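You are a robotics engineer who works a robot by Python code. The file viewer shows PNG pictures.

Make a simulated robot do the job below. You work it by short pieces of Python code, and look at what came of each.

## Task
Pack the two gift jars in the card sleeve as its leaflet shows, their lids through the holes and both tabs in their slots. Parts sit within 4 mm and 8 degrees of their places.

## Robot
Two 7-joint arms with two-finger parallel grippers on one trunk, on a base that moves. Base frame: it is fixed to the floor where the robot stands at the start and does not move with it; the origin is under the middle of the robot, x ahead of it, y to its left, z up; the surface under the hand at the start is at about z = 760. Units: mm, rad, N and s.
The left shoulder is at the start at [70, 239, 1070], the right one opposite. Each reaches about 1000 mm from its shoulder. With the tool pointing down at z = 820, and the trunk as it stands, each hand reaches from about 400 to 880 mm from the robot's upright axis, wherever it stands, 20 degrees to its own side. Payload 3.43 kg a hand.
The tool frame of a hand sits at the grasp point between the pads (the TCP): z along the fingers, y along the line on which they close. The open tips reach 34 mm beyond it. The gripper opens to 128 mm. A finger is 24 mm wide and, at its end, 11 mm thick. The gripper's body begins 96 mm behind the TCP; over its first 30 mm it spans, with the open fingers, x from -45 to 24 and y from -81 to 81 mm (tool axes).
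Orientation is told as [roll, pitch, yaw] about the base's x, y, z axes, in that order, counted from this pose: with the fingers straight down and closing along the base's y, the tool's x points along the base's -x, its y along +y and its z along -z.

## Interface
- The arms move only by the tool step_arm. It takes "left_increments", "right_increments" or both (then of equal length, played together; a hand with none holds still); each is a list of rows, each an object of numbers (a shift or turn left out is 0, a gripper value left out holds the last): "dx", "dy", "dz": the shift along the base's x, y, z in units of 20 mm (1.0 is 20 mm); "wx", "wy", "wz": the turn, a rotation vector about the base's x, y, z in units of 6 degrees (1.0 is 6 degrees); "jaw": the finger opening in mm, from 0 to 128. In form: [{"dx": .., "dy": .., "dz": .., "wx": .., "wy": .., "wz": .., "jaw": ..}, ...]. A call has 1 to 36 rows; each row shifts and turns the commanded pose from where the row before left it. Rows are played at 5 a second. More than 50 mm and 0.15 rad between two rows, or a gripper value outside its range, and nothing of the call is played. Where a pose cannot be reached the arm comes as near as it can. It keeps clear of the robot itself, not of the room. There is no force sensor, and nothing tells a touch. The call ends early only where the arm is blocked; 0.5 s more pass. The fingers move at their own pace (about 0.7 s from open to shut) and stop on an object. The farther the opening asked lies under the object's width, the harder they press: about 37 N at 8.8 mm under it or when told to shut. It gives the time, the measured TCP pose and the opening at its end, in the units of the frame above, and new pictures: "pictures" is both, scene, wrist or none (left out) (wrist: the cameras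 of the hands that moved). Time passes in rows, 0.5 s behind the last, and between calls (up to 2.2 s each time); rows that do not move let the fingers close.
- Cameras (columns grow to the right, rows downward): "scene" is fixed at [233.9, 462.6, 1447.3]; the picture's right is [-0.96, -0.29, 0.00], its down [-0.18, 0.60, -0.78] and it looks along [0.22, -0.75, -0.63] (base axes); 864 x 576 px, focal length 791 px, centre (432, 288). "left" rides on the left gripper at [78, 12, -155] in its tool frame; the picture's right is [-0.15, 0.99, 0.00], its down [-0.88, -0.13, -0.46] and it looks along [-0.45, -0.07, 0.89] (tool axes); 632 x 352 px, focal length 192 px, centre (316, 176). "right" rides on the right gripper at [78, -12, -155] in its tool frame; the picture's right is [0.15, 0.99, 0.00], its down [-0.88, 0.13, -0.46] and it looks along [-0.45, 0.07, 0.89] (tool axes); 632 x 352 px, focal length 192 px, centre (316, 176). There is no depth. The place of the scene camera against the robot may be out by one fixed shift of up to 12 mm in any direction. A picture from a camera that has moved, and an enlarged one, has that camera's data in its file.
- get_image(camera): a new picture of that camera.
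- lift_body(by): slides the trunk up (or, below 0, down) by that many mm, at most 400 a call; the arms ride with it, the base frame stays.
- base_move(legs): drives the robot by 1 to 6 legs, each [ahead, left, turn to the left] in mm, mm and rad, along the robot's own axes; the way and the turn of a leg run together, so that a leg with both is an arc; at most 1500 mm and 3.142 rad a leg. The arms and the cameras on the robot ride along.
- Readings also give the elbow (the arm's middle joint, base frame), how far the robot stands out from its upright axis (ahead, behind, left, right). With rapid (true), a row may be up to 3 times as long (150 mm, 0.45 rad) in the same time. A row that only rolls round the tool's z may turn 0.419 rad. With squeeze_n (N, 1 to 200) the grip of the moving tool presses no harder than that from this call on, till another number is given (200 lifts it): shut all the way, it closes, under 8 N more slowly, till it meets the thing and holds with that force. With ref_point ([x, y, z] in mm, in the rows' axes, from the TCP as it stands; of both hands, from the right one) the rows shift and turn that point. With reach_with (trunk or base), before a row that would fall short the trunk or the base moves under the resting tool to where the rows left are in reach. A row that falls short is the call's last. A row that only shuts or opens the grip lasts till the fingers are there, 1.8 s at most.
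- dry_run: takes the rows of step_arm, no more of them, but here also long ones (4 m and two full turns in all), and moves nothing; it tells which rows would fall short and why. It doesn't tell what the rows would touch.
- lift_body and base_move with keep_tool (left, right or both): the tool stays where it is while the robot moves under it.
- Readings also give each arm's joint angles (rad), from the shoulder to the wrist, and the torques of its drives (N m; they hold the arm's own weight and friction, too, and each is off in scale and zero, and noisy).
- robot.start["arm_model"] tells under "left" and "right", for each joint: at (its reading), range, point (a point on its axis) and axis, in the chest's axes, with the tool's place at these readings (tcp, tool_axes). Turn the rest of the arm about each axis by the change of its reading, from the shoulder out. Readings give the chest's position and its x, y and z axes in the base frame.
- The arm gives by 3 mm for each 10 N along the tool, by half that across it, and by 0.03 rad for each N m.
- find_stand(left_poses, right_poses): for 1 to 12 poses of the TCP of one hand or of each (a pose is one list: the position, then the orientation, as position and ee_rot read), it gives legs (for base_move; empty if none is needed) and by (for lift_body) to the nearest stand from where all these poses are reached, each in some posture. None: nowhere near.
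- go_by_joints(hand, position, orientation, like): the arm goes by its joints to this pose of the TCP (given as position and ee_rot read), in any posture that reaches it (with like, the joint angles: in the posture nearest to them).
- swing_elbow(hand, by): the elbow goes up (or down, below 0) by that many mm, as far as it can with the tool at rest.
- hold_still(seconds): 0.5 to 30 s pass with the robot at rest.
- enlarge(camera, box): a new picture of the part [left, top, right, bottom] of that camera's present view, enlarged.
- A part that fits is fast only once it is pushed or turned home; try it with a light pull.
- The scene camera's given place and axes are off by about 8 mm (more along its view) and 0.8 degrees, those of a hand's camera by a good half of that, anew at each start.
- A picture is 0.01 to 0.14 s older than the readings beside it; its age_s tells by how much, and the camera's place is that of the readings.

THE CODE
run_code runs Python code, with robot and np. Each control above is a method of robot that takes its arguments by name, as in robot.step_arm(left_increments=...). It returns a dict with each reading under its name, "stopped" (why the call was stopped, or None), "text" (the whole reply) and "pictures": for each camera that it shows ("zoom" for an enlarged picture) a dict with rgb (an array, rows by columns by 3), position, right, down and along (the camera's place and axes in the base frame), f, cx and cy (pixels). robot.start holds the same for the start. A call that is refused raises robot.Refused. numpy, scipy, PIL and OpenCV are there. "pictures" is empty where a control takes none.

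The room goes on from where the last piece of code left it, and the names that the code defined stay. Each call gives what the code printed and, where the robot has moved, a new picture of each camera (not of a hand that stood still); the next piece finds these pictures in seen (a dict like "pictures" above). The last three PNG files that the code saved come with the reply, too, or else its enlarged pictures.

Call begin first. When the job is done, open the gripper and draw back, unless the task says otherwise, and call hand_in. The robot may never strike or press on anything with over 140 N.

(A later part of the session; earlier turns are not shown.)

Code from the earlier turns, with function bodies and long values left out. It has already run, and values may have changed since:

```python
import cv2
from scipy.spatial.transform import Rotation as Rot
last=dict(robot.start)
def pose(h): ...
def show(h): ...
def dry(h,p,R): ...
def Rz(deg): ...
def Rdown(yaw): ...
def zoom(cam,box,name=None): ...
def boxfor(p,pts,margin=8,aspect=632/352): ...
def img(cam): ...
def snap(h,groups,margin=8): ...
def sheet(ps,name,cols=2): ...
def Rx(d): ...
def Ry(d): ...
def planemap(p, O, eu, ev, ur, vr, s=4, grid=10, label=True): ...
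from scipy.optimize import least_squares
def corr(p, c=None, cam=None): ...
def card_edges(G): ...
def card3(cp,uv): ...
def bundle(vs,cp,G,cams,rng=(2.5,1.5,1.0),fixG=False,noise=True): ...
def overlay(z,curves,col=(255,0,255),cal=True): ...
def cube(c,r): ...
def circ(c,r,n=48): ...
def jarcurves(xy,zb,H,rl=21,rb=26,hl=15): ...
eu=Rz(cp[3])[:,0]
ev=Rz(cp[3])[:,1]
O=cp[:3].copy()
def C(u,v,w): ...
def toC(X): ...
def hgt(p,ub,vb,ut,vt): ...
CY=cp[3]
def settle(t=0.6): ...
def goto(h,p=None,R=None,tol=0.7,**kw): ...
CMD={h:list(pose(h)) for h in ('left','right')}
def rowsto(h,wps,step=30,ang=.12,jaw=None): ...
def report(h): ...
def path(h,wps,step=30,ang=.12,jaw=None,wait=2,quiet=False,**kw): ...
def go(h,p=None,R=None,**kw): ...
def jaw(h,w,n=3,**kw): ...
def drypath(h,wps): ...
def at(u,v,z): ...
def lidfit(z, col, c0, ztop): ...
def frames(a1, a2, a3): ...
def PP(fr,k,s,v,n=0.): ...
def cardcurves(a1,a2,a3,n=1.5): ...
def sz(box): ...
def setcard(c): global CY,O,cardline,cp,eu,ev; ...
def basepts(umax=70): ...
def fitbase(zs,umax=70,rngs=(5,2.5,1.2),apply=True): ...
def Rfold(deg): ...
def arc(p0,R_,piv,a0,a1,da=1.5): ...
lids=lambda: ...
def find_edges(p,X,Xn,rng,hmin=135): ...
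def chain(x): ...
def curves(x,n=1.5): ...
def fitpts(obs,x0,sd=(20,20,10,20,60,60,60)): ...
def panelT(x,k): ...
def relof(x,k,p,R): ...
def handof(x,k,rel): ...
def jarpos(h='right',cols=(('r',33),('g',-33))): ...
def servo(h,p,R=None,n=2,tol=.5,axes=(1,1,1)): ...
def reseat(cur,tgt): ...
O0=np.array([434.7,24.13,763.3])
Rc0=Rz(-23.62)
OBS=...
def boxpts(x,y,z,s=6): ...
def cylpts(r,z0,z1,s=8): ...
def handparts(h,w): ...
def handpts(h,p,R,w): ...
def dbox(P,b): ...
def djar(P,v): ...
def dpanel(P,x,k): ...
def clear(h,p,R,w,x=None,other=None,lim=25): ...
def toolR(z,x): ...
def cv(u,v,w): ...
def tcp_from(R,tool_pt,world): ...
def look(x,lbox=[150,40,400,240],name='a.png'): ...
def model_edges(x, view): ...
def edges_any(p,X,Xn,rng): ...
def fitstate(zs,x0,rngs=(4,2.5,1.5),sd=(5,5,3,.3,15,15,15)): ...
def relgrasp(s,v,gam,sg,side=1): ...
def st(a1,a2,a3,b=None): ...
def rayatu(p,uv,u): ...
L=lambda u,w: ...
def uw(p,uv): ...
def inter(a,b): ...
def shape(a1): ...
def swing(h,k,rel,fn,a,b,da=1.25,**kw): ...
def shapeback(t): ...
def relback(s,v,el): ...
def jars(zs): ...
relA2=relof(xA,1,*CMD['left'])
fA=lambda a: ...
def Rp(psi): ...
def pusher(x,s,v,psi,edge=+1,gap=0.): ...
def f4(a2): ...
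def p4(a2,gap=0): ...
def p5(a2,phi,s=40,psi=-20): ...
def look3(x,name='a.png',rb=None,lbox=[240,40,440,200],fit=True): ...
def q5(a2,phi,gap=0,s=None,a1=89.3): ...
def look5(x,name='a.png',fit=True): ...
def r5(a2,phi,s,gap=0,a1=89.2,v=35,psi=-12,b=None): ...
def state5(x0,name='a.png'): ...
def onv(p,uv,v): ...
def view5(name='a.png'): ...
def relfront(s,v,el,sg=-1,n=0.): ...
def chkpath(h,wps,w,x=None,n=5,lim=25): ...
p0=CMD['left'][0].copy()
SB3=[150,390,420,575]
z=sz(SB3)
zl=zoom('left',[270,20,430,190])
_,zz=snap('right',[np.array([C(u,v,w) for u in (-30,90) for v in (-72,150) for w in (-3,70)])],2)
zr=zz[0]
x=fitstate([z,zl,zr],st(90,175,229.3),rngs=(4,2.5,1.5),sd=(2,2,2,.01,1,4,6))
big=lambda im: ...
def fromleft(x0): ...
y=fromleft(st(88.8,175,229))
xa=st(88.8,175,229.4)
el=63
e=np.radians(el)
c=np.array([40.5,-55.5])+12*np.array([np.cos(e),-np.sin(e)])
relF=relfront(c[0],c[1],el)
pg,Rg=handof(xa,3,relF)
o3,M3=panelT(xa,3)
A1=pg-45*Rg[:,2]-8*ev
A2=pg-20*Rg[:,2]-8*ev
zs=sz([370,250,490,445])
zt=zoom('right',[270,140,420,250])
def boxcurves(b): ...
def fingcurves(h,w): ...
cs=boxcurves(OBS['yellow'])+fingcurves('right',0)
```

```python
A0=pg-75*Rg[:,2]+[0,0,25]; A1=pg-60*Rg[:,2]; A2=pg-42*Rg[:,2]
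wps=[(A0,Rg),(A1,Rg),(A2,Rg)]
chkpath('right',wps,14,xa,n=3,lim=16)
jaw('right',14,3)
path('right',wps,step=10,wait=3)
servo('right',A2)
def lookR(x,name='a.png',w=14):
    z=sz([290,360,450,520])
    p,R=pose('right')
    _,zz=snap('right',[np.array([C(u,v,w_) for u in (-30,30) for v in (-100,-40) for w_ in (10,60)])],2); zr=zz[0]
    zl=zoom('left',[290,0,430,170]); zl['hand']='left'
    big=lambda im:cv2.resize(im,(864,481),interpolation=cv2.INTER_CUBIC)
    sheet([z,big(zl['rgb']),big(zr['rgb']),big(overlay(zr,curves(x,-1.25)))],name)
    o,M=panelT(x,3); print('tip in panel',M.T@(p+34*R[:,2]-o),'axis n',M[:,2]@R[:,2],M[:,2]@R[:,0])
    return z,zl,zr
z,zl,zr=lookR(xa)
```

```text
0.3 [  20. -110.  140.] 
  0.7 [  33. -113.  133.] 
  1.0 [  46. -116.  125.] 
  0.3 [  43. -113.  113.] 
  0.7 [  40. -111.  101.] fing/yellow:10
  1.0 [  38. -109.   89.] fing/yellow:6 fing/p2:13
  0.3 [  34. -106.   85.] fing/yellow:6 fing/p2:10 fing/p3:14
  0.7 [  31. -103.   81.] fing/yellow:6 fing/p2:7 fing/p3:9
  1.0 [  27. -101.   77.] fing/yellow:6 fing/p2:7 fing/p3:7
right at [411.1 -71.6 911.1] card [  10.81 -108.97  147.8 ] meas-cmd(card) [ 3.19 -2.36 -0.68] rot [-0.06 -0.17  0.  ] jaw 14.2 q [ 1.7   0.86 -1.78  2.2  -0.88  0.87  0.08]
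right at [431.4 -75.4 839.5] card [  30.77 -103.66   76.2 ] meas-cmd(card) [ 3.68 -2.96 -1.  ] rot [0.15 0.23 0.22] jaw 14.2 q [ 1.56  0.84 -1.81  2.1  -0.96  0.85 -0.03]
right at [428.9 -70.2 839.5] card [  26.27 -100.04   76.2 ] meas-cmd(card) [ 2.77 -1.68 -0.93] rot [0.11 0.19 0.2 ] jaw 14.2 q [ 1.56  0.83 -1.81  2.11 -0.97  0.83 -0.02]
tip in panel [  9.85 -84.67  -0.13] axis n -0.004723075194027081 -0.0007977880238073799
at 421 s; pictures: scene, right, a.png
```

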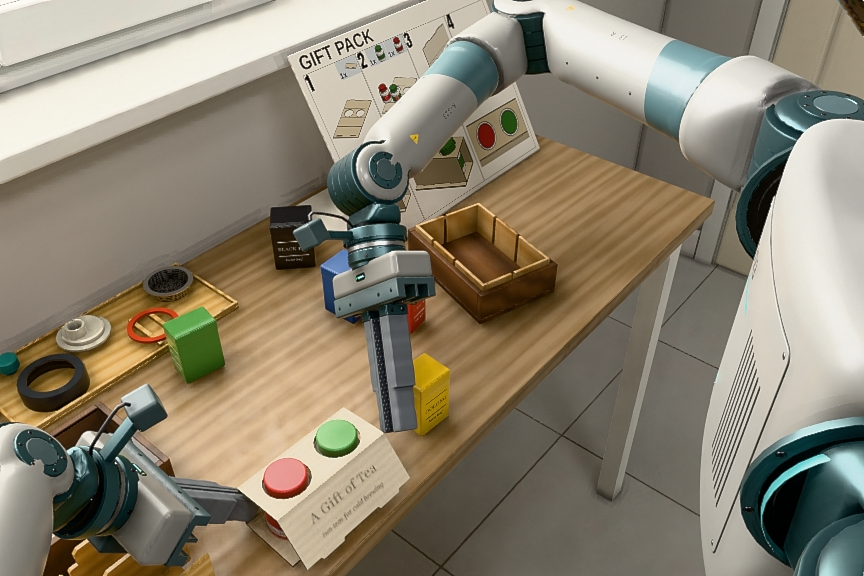

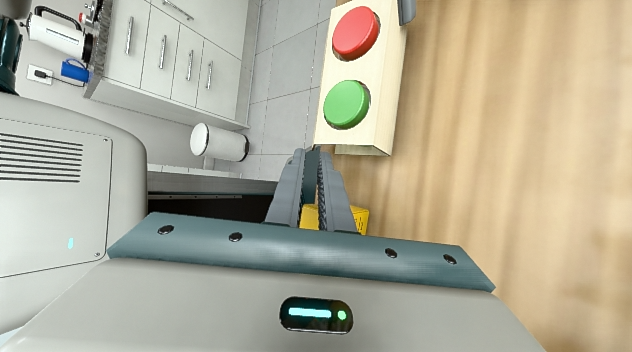

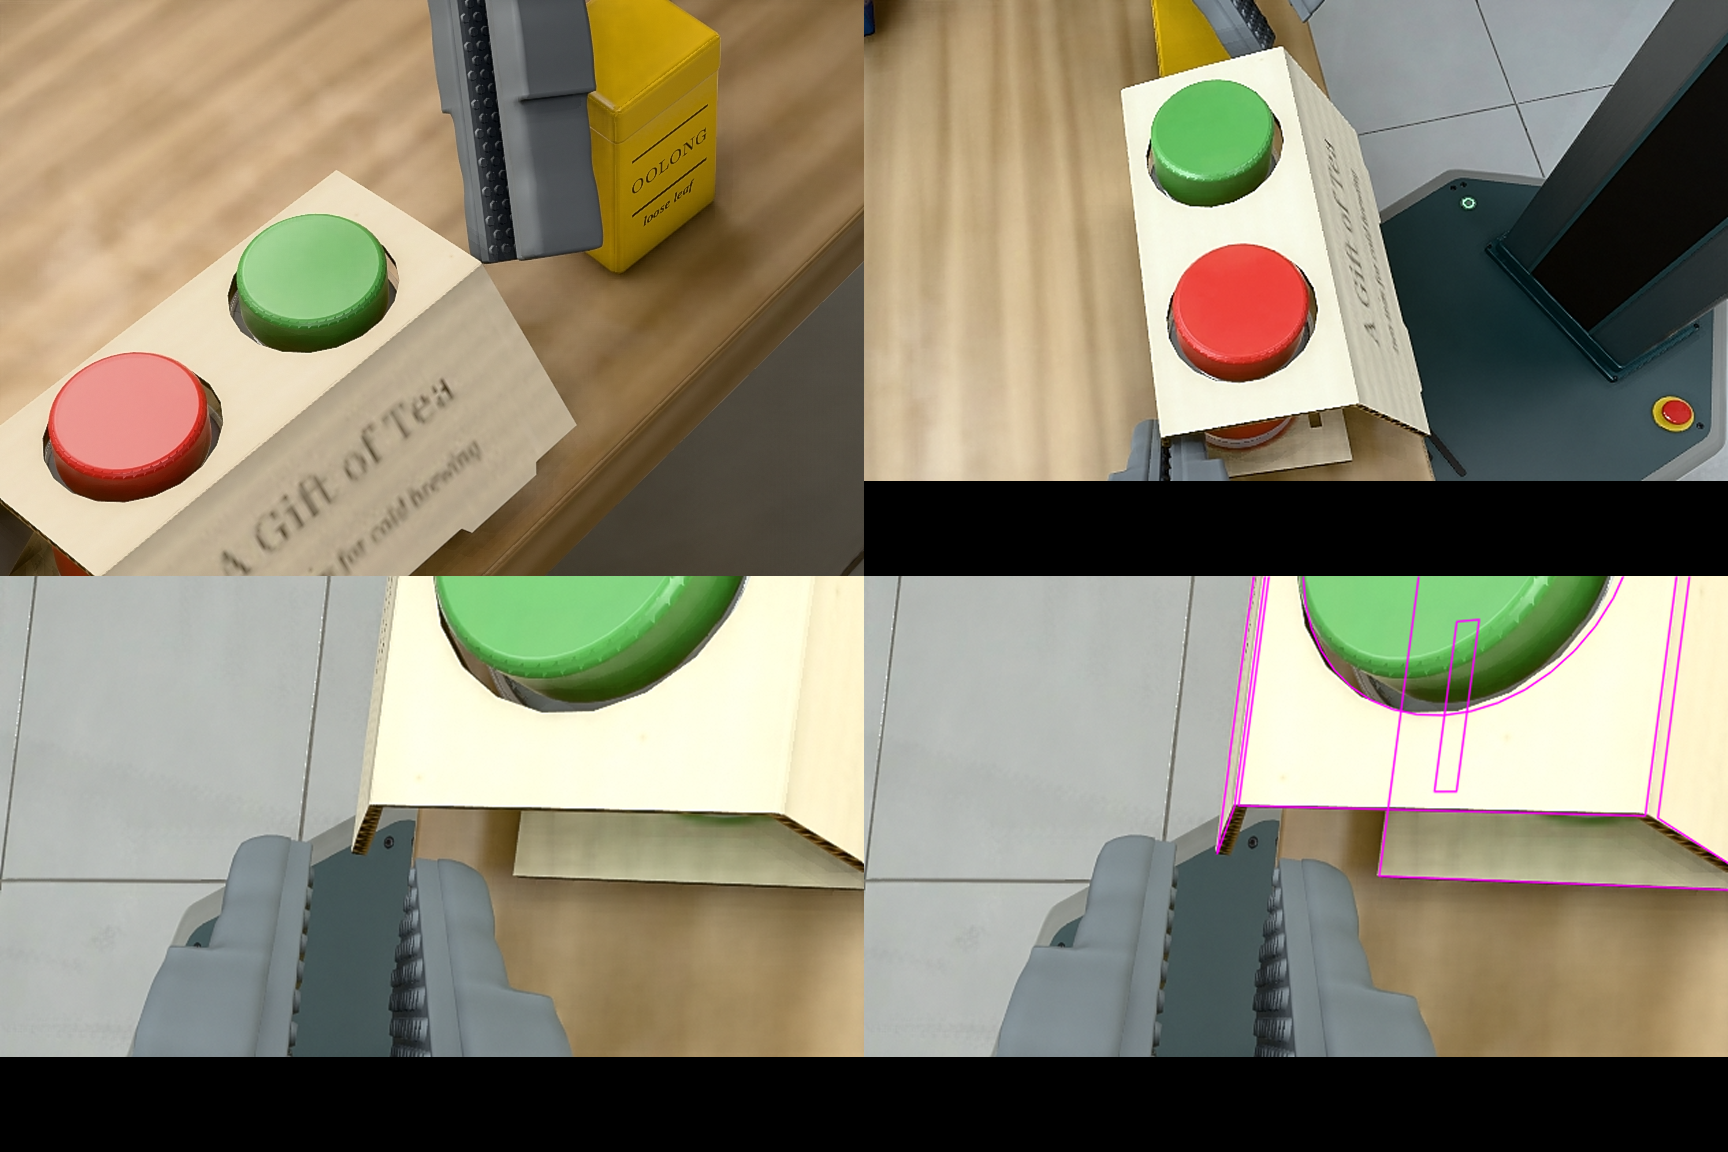

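```python
for d in (28,14,0):
    tgt=pg-d*Rg[:,2]
    go('right',CMD['right'][0]+(tgt-pose('right')[0]),step=4,wait=2)
    p,R=pose('right'); print('  err in panel',M3.T@(p-tgt))
z,zl,zr=lookR(xa)
```

```text
right at [424.4 -62.5 831.7] card [ 18.89 -95.03  68.4 ] meas-cmd(card) [ 2.69 -2.37 -0.26] rot [0.11 0.19 0.2 ] jaw 14.2 q [ 1.55  0.81 -1.82  2.12 -0.99  0.81  0.  ]
  err in panel [-0.46 -0.69 -0.49]
right at [421.3 -52.2 821.8] card [ 11.66 -87.07  58.5 ] meas-cmd(card) [ 3.5  -1.45 -0.02] rot [0.11 0.19 0.2 ] jaw 14.2 q [ 1.54  0.78 -1.83  2.12 -1.02  0.78  0.03]
  err in panel [-0.71  0.92  0.46]
right at [415.4 -43.6 812.9] card [  2.63 -81.85  49.6 ] meas-cmd(card) [ 3.4  -1.67  0.79] rot [0.11 0.19 0.2 ] jaw 14.2 q [ 1.52  0.76 -1.84  2.13 -1.05  0.75  0.05]
  err in panel [-0.55 -0.22 -0.61]
tip in panel [ 45.43 -66.47  -0.77] axis n -0.004723075194027081 -0.0007977880238073799
at 425 s; pictures: scene, right, a.png
```

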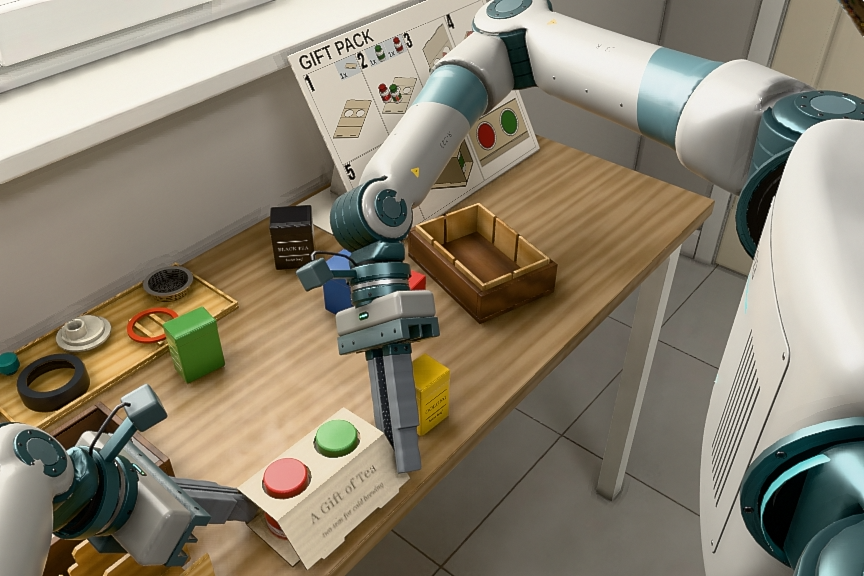

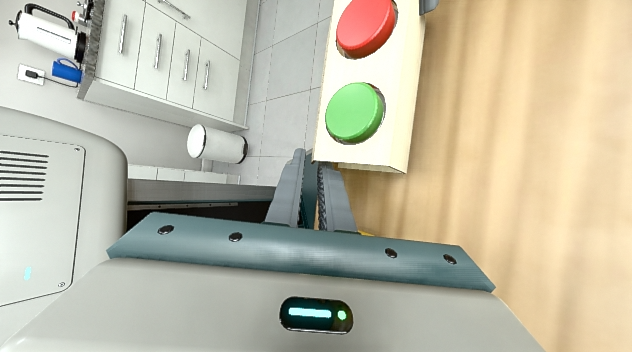

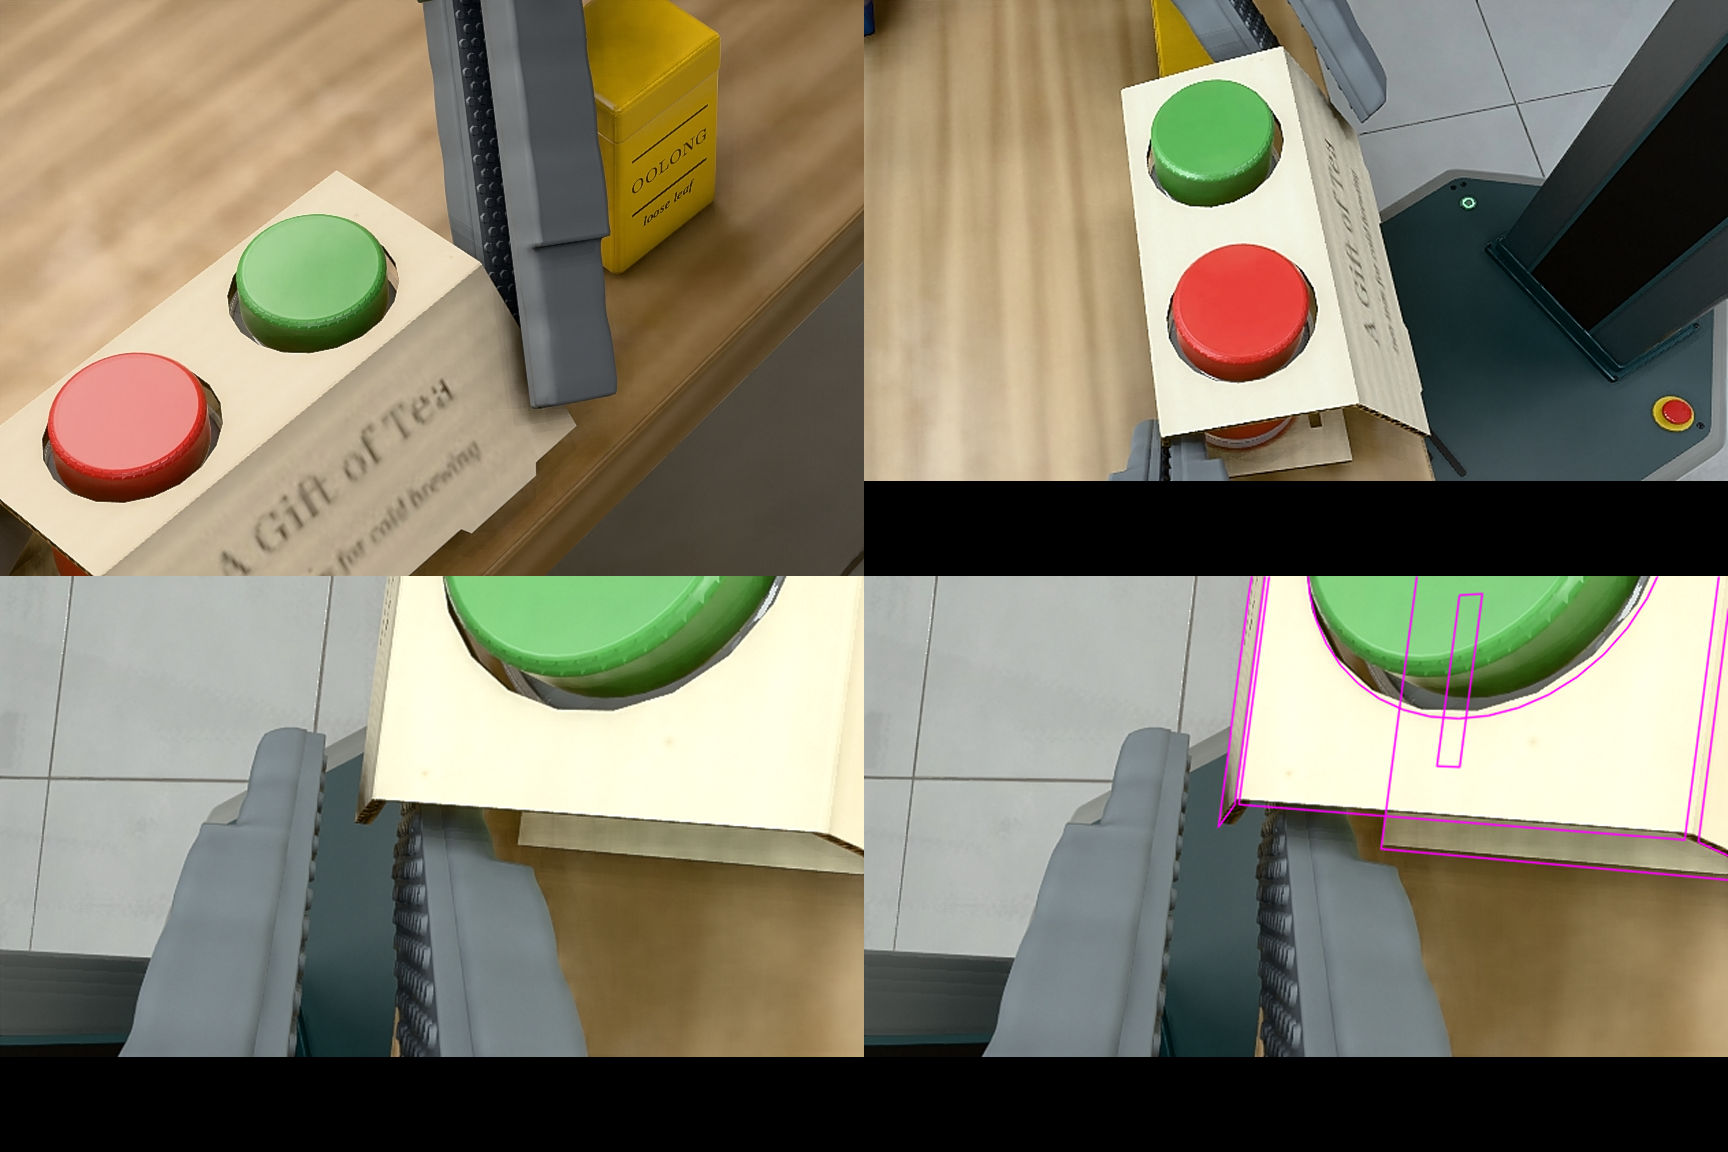

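```python
jaw('right',6,3,squeeze_n=30)
jaw('right',0,4,squeeze_n=30); settle(1.0); report('right'); report('left')
z,zl,zr=lookR(xa)
zf=sz(SB3)
x=fitstate([zf,zl],xa,rngs=(3,2,1.2),sd=(.3,.3,.3,.01,.3,4,6))
x2=fitstate([zr],xa,rngs=(3,2,1.2),sd=(.3,.3,.3,.01,.3,4,6))
```

```text
right at [415.1 -44.  813.2] card [  2.53 -82.34  49.9 ] meas-cmd(card) [ 3.3  -2.16  1.09] rot [ 0.17 -0.24  0.22] jaw 5.7 q [ 1.52  0.77 -1.85  2.13 -1.06  0.74  0.05]
right at [415.2 -43.8 813. ] card [  2.54 -82.11  49.7 ] meas-cmd(card) [ 3.31 -1.94  0.89] rot [ 0.02 -0.32 -0.02] jaw 1.7 q [ 1.53  0.77 -1.85  2.13 -1.07  0.74  0.06]
right at [415.2 -43.9 813. ] card [  2.58 -82.2   49.7 ] meas-cmd(card) [ 3.35 -2.03  0.89] rot [-0.06 -0.24 -0.02] jaw 1.7 q [ 1.53  0.77 -1.85  2.13 -1.07  0.74  0.06]
left at [549.3  76.3 809.6] card [71.85 84.03 46.3 ] meas-cmd(card) [ 1.26  0.14 -0.18] rot [-0.01  0.34 -0.02] jaw 1.8 q [ 1.5   0.69 -1.72  1.73  2.16 -1.04  1.93]
tip in panel [ 45.34 -66.74  -0.59] axis n 0.0036179180866393384 -0.002199630382906428
state [  0.43   0.33  -0.04  -0.    88.98 175.64 229.31] creases [88.98 86.66 53.66] n [148, 143] med 0.33
state [ -0.02  -0.25  -0.12   0.    88.81 174.79 231.43] creases [88.81 85.98 56.64] n [61] med 0.04
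at 428 s; pictures: scene, right, a.png
```

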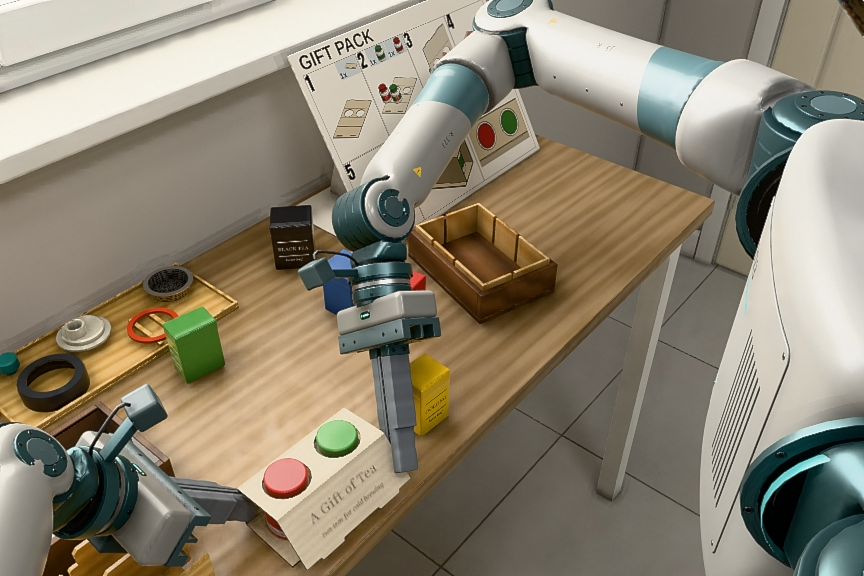

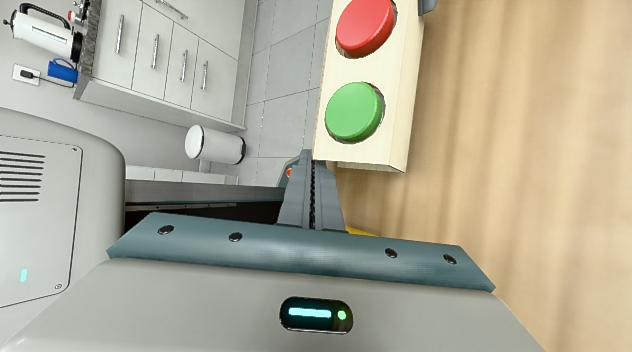

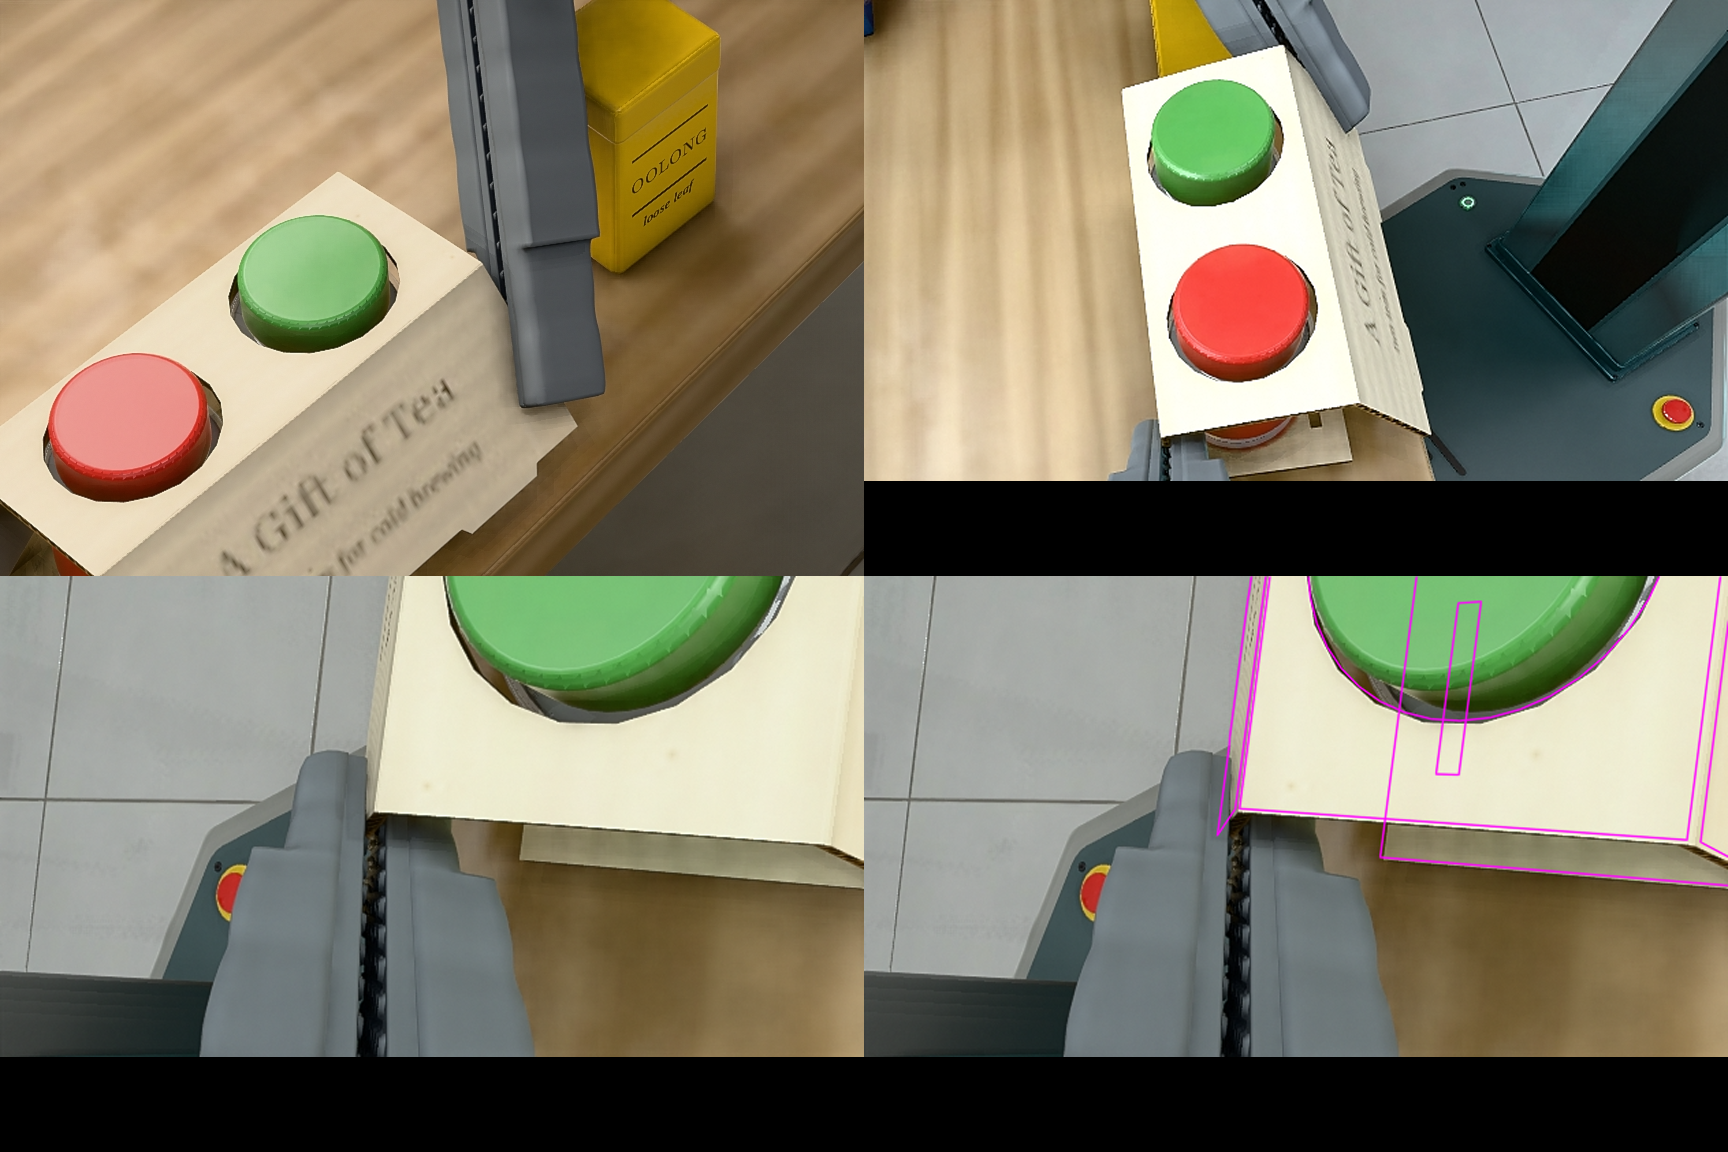

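```python
xg=st(88.8,175.2,229.4)
relB=relof(xg,3,*pose('right'))
pm,Rm=pose('right'); offp=CMD['right'][0]-pm; offR=CMD['right'][1]@Rm.T
def cmdB(x,extra=np.zeros(3)):
    p,R=handof(x,3,relB); return (p+offp+extra,offR@R)
def errB(x):
    p,R=handof(x,3,relB); pm,Rm=pose('right'); e=toC(pm)-toC(p); r=Rz(CY).T@np.degrees(Rot.from_matrix(Rm@R.T).as_rotvec())
    print('   B err (u,v,w)',e,'rot',r,' | left',toC(pose('left')[0]),'jaw',last['right_opening'],'q4',last['right_joint angles'][3],'chest z',last['chest position'][2]); return pm-p
def moveB(xa_,xb_,n,wait=2):
    path('right',[cmdB(xa_+(xb_-xa_)*t) for t in np.linspace(0,1,n+1)[1:]],wait=wait,quiet=True); return errB(xb_)
xc=xg.copy()
for ph in (236,243,250):
    xn=st(88.8,175.2,ph); e=moveB(xc,xn,6); xc=xn; offp=offp-0.5*e
def lookC(x,name='a.png',ov=False):
    z=sz([235,480,355,576]); zl=zoom('left',[335,115,395,180]); zl['hand']='left'
    _,zz=snap('right',[np.array([C(u,v,w_) for u in (-10,30) for v in (-80,-40) for w_ in (0,60)])],2); zr=zz[0]
    z2=sz([220,385,440,576])
    big=lambda im:cv2.resize(im,(864,481),interpolation=cv2.INTER_CUBIC)
    sheet([z,big(zl['rgb']),overlay(z2,curves(x,-1.25)) if ov else z2,big(zr['rgb'])],name); return z,zl,zr,z2
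z,zl,zr,z2=lookC(xc,ov=True)
```

```text
B err (u,v,w) [ 0.62  0.37 -1.58] rot [-0.07  0.36 -0.03]  | left [71.85 83.8  46.3 ] jaw 1.7 q4 2.189 chest z 1084.6
   B err (u,v,w) [-0.81 -0.26 -0.67] rot [0.03 0.2  0.01]  | left [71.76 83.54 46.3 ] jaw 1.7 q4 2.253 chest z 1084.7
   B err (u,v,w) [-1.04  0.52  1.34] rot [-0.02  0.3  -0.06]  | left [71.85 83.58 46.2 ] jaw 1.7 q4 2.313 chest z 1084.6
at 433 s; pictures: scene, right, a.png
```

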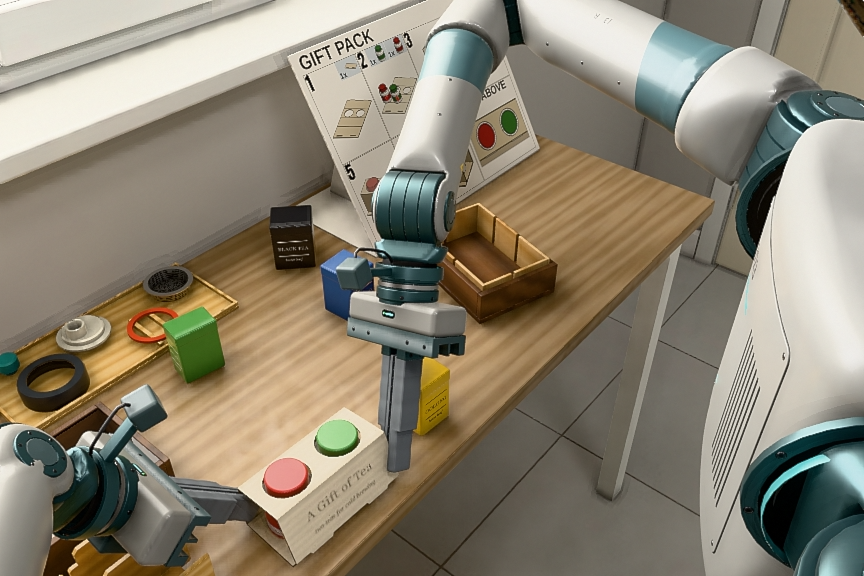

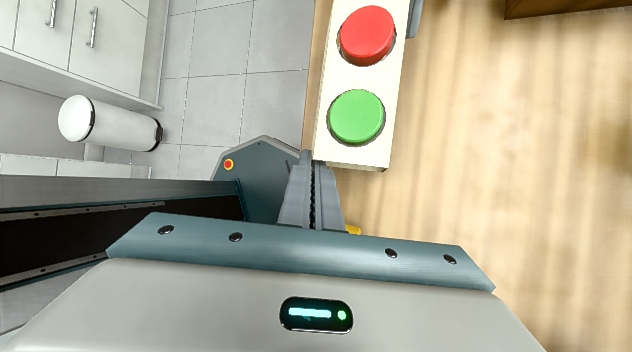

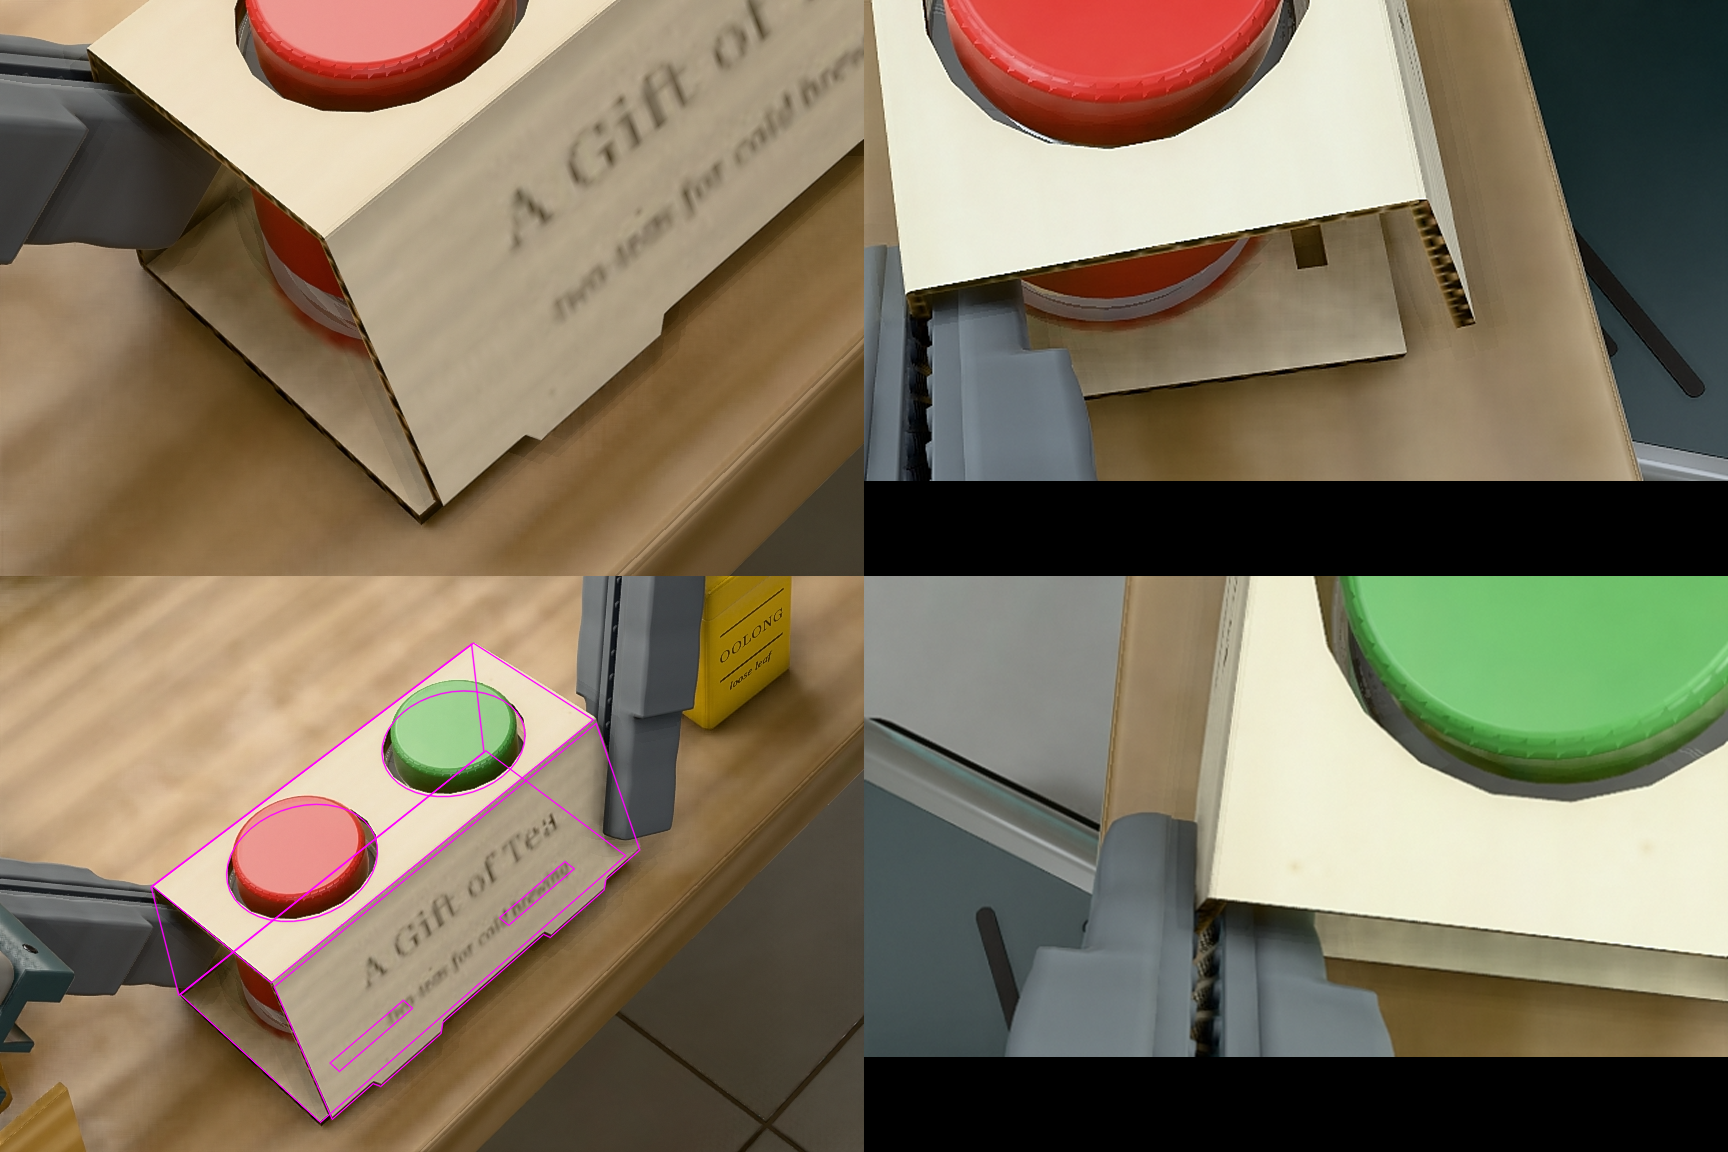

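```python
for ph in (257,264):
    xn=st(88.8,175.2,ph); e=moveB(xc,xn,6); xc=xn; offp=offp-0.5*e
z,zl,zr,z2=lookC(xc,ov=True)
x=fitstate([z2,z,zl],xc,rngs=(3,2,1.2),sd=(.3,.3,.3,.01,.3,4,6))
```

```text
B err (u,v,w) [ 0.5  -0.26 -0.44] rot [-0.01  0.21 -0.07]  | left [71.94 83.84 46.2 ] jaw 1.7 q4 2.37 chest z 1084.6
   B err (u,v,w) [-0.45  1.25 -0.44] rot [ 0.1   0.31 -0.14]  | left [71.8  83.67 46.2 ] jaw 1.7 q4 2.428 chest z 1084.6
state [ -0.02   0.19  -0.22   0.    89.29 176.32 263.63] creases [89.29 87.03 87.31] n [157, 100, 37] med 0.09
at 436 s; pictures: scene, right, a.png
```

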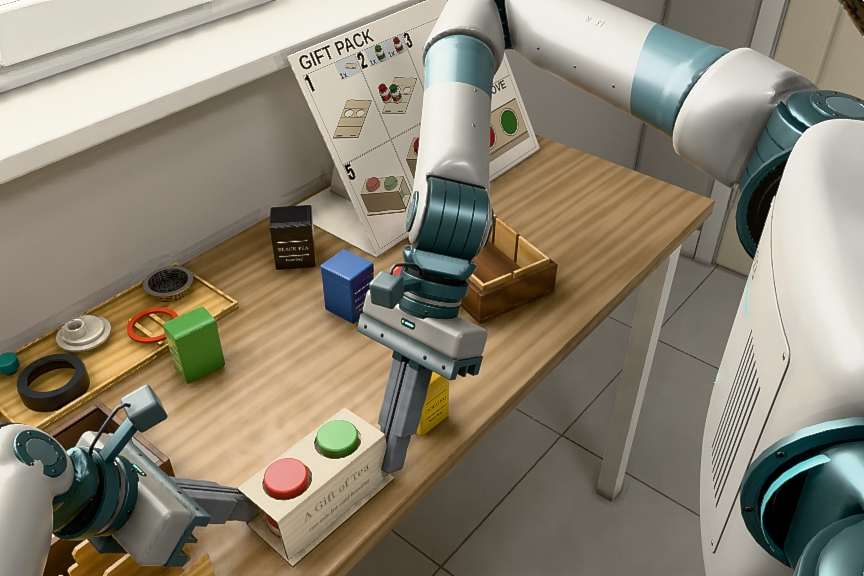

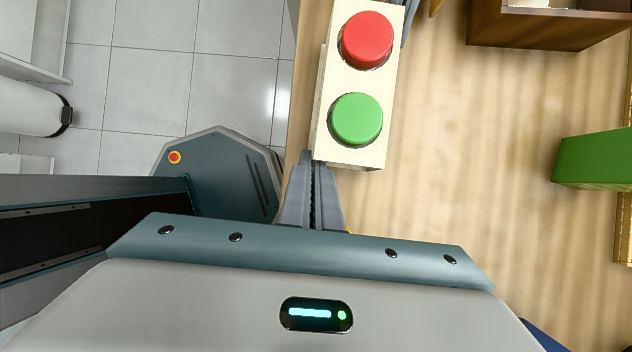

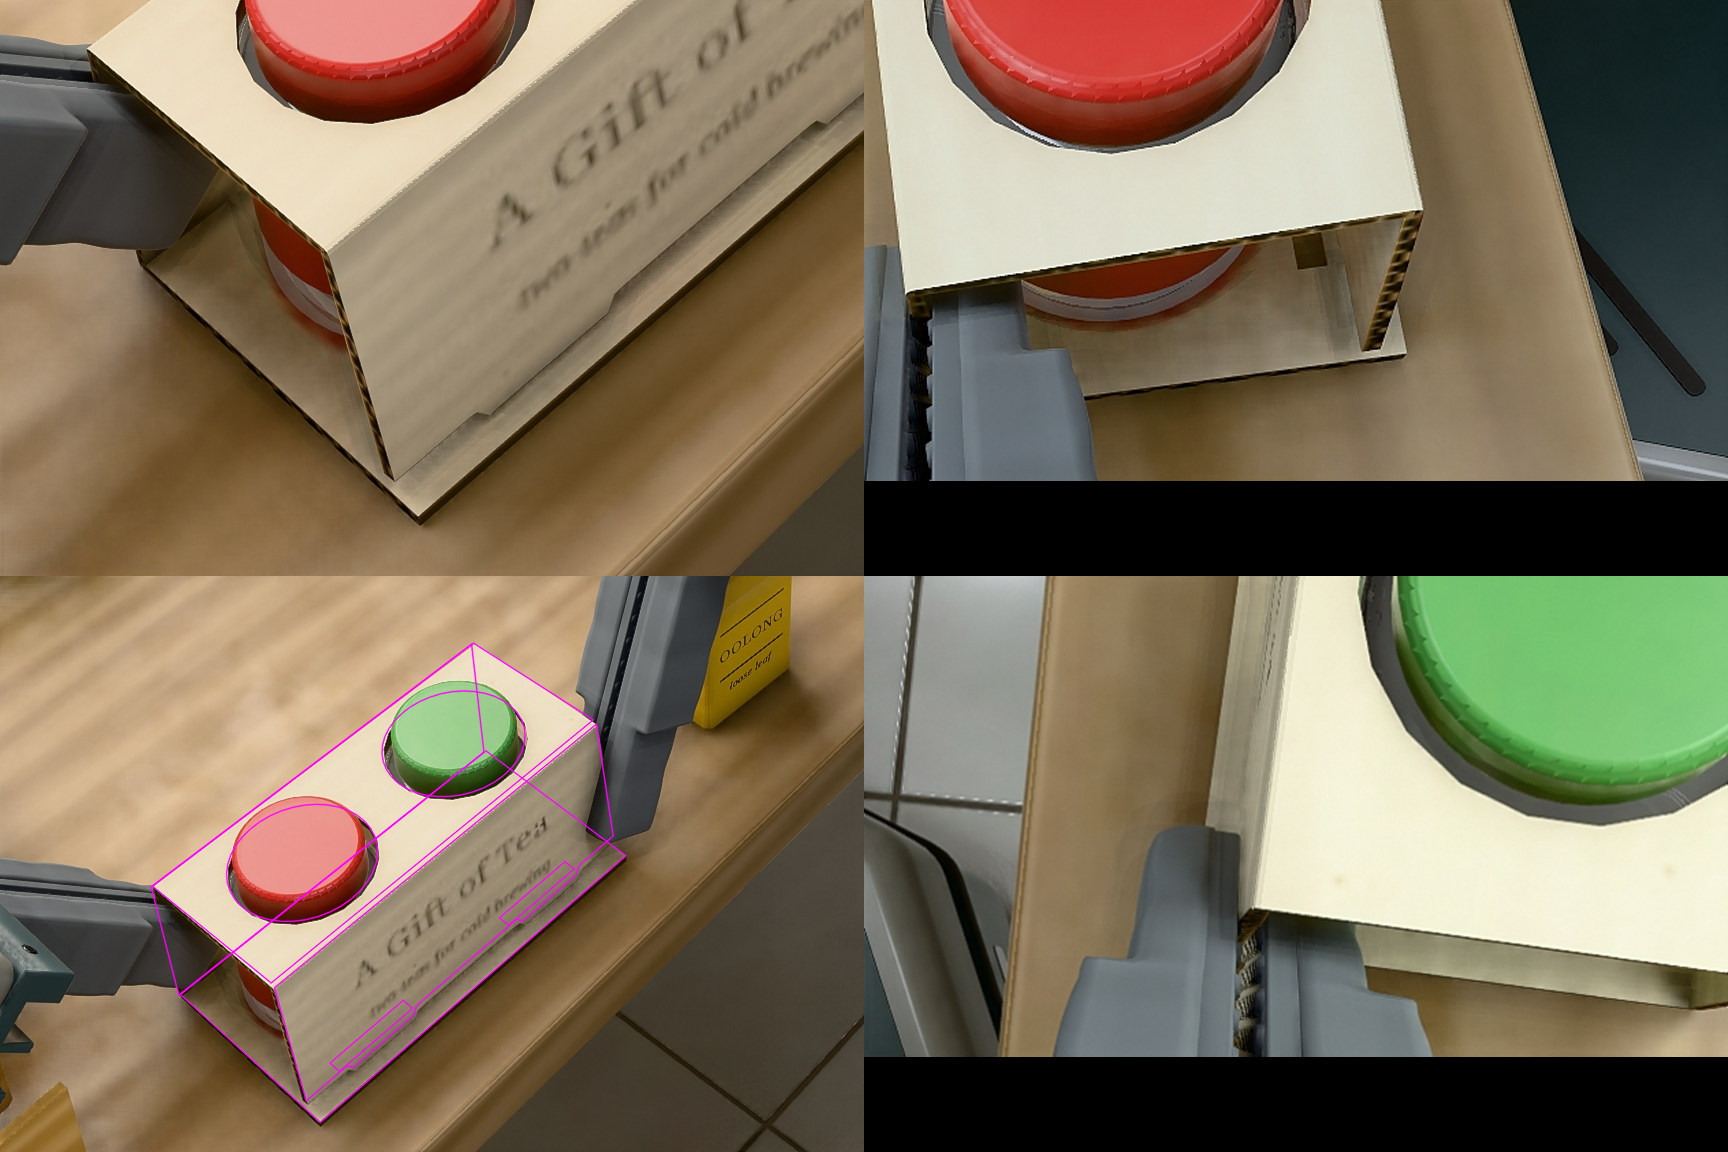

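```python
ok=drypath('right',[cmdB(st(88.8,175.2,270)),cmdB(st(88.8,181,270.5))])
if ok:
    xn=st(88.8,175.4,269.3); e=moveB(xc,xn,7); xc=xn; offp=offp-0.5*e
    z,zl,zr,z2=lookC(xc,ov=True)
    x=fitstate([z2,z,zl],xc,rngs=(3,2,1.2),sd=(.3,.3,.3,.01,.3,4,6))
    def tabend(x): F=chain(x); o,M=panelT(x,0); return M.T@(F(3,58.,0.,0.)-o)-[0,0,1.5]
    print('tab end',tabend(x))
```

```text
2 every row is in reach
   B err (u,v,w) [ 0.5  -0.32  0.02] rot [ 0.23  0.2  -0.03]  | left [71.75 83.31 46.2 ] jaw 1.7 q4 2.47 chest z 1085.1
state [  0.19  -0.4    0.     0.    89.44 175.45 269.01] creases [89.44 86.01 93.55] n [169, 111, 42] med 0.08
tab end [11.24  0.    2.22]
at 438 s; pictures: scene, right, a.png
```

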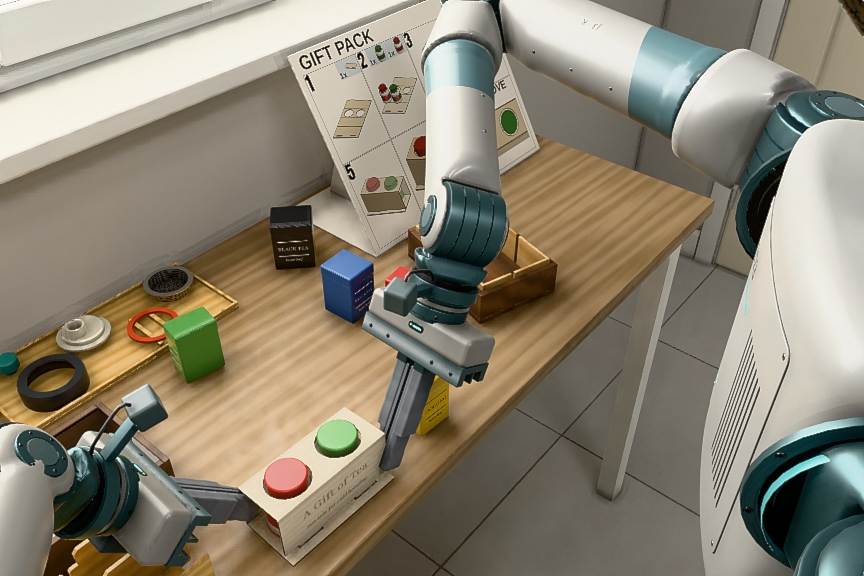

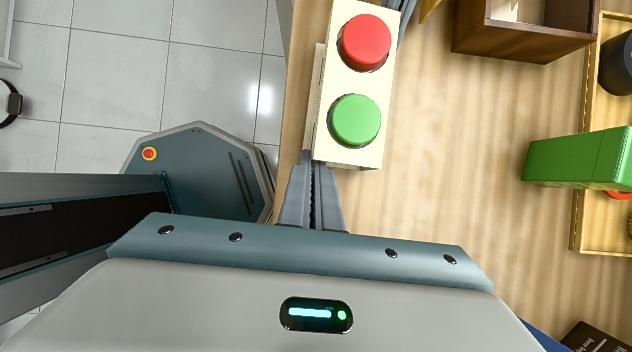

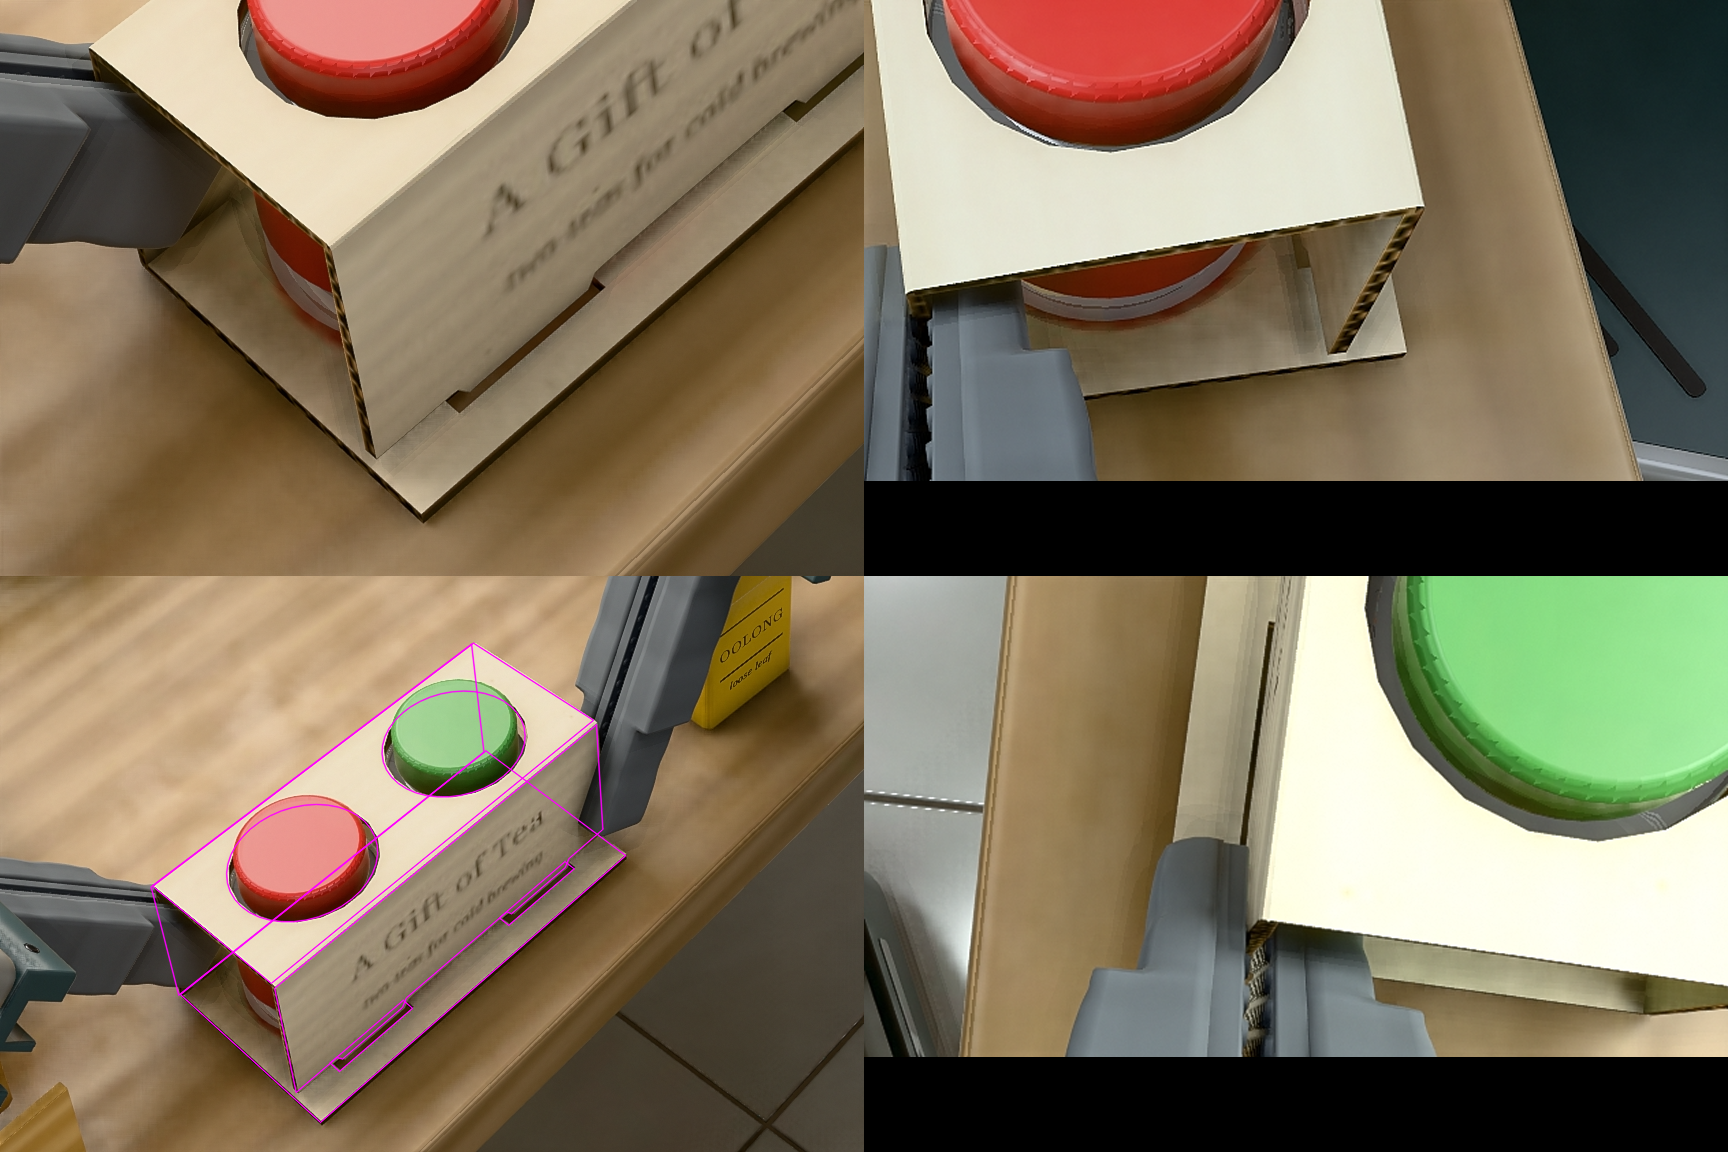

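```python
xn=st(88.8,176.5,269.7); e=moveB(xc,xn,2,wait=0); xc=xn
xn=st(88.8,179.3,269.8); e=moveB(xc,xn,5,wait=3); xc=xn
z,zl,zr,z2=lookC(xc,ov=False)
x=fitstate([z2,z,zl],xc,rngs=(3,2,1.2),sd=(.3,.3,.3,.01,.3,4,6)); print('tab end',tabend(x))
print(last['right_joint torques'],last['left_joint torques'])
```

```text
B err (u,v,w) [-0.55 -0.25 -1.23] rot [-0.06  0.5  -0.08]  | left [71.66 83.27 46.2 ] jaw 1.7 q4 2.47 chest z 1085.1
   B err (u,v,w) [-0.38  0.02  0.37] rot [ 0.06  0.5  -0.13]  | left [71.76 83.54 46.2 ] jaw 1.7 q4 2.468 chest z 1086.3
state [ -0.2    0.13  -0.26   0.    89.46 178.39 269.43] creases [89.46 88.93 91.03] n [155, 104, 44] med 0.09
tab end [11.48 -0.   -0.83]
[21.14, 0.11, 8.86, 1.56, -0.35, -0.26, -0.15] [24.9, 2.41, 6.16, -0.84, -0.12, 0.45, 0.12]
at 441 s; pictures: scene, right, a.png
```

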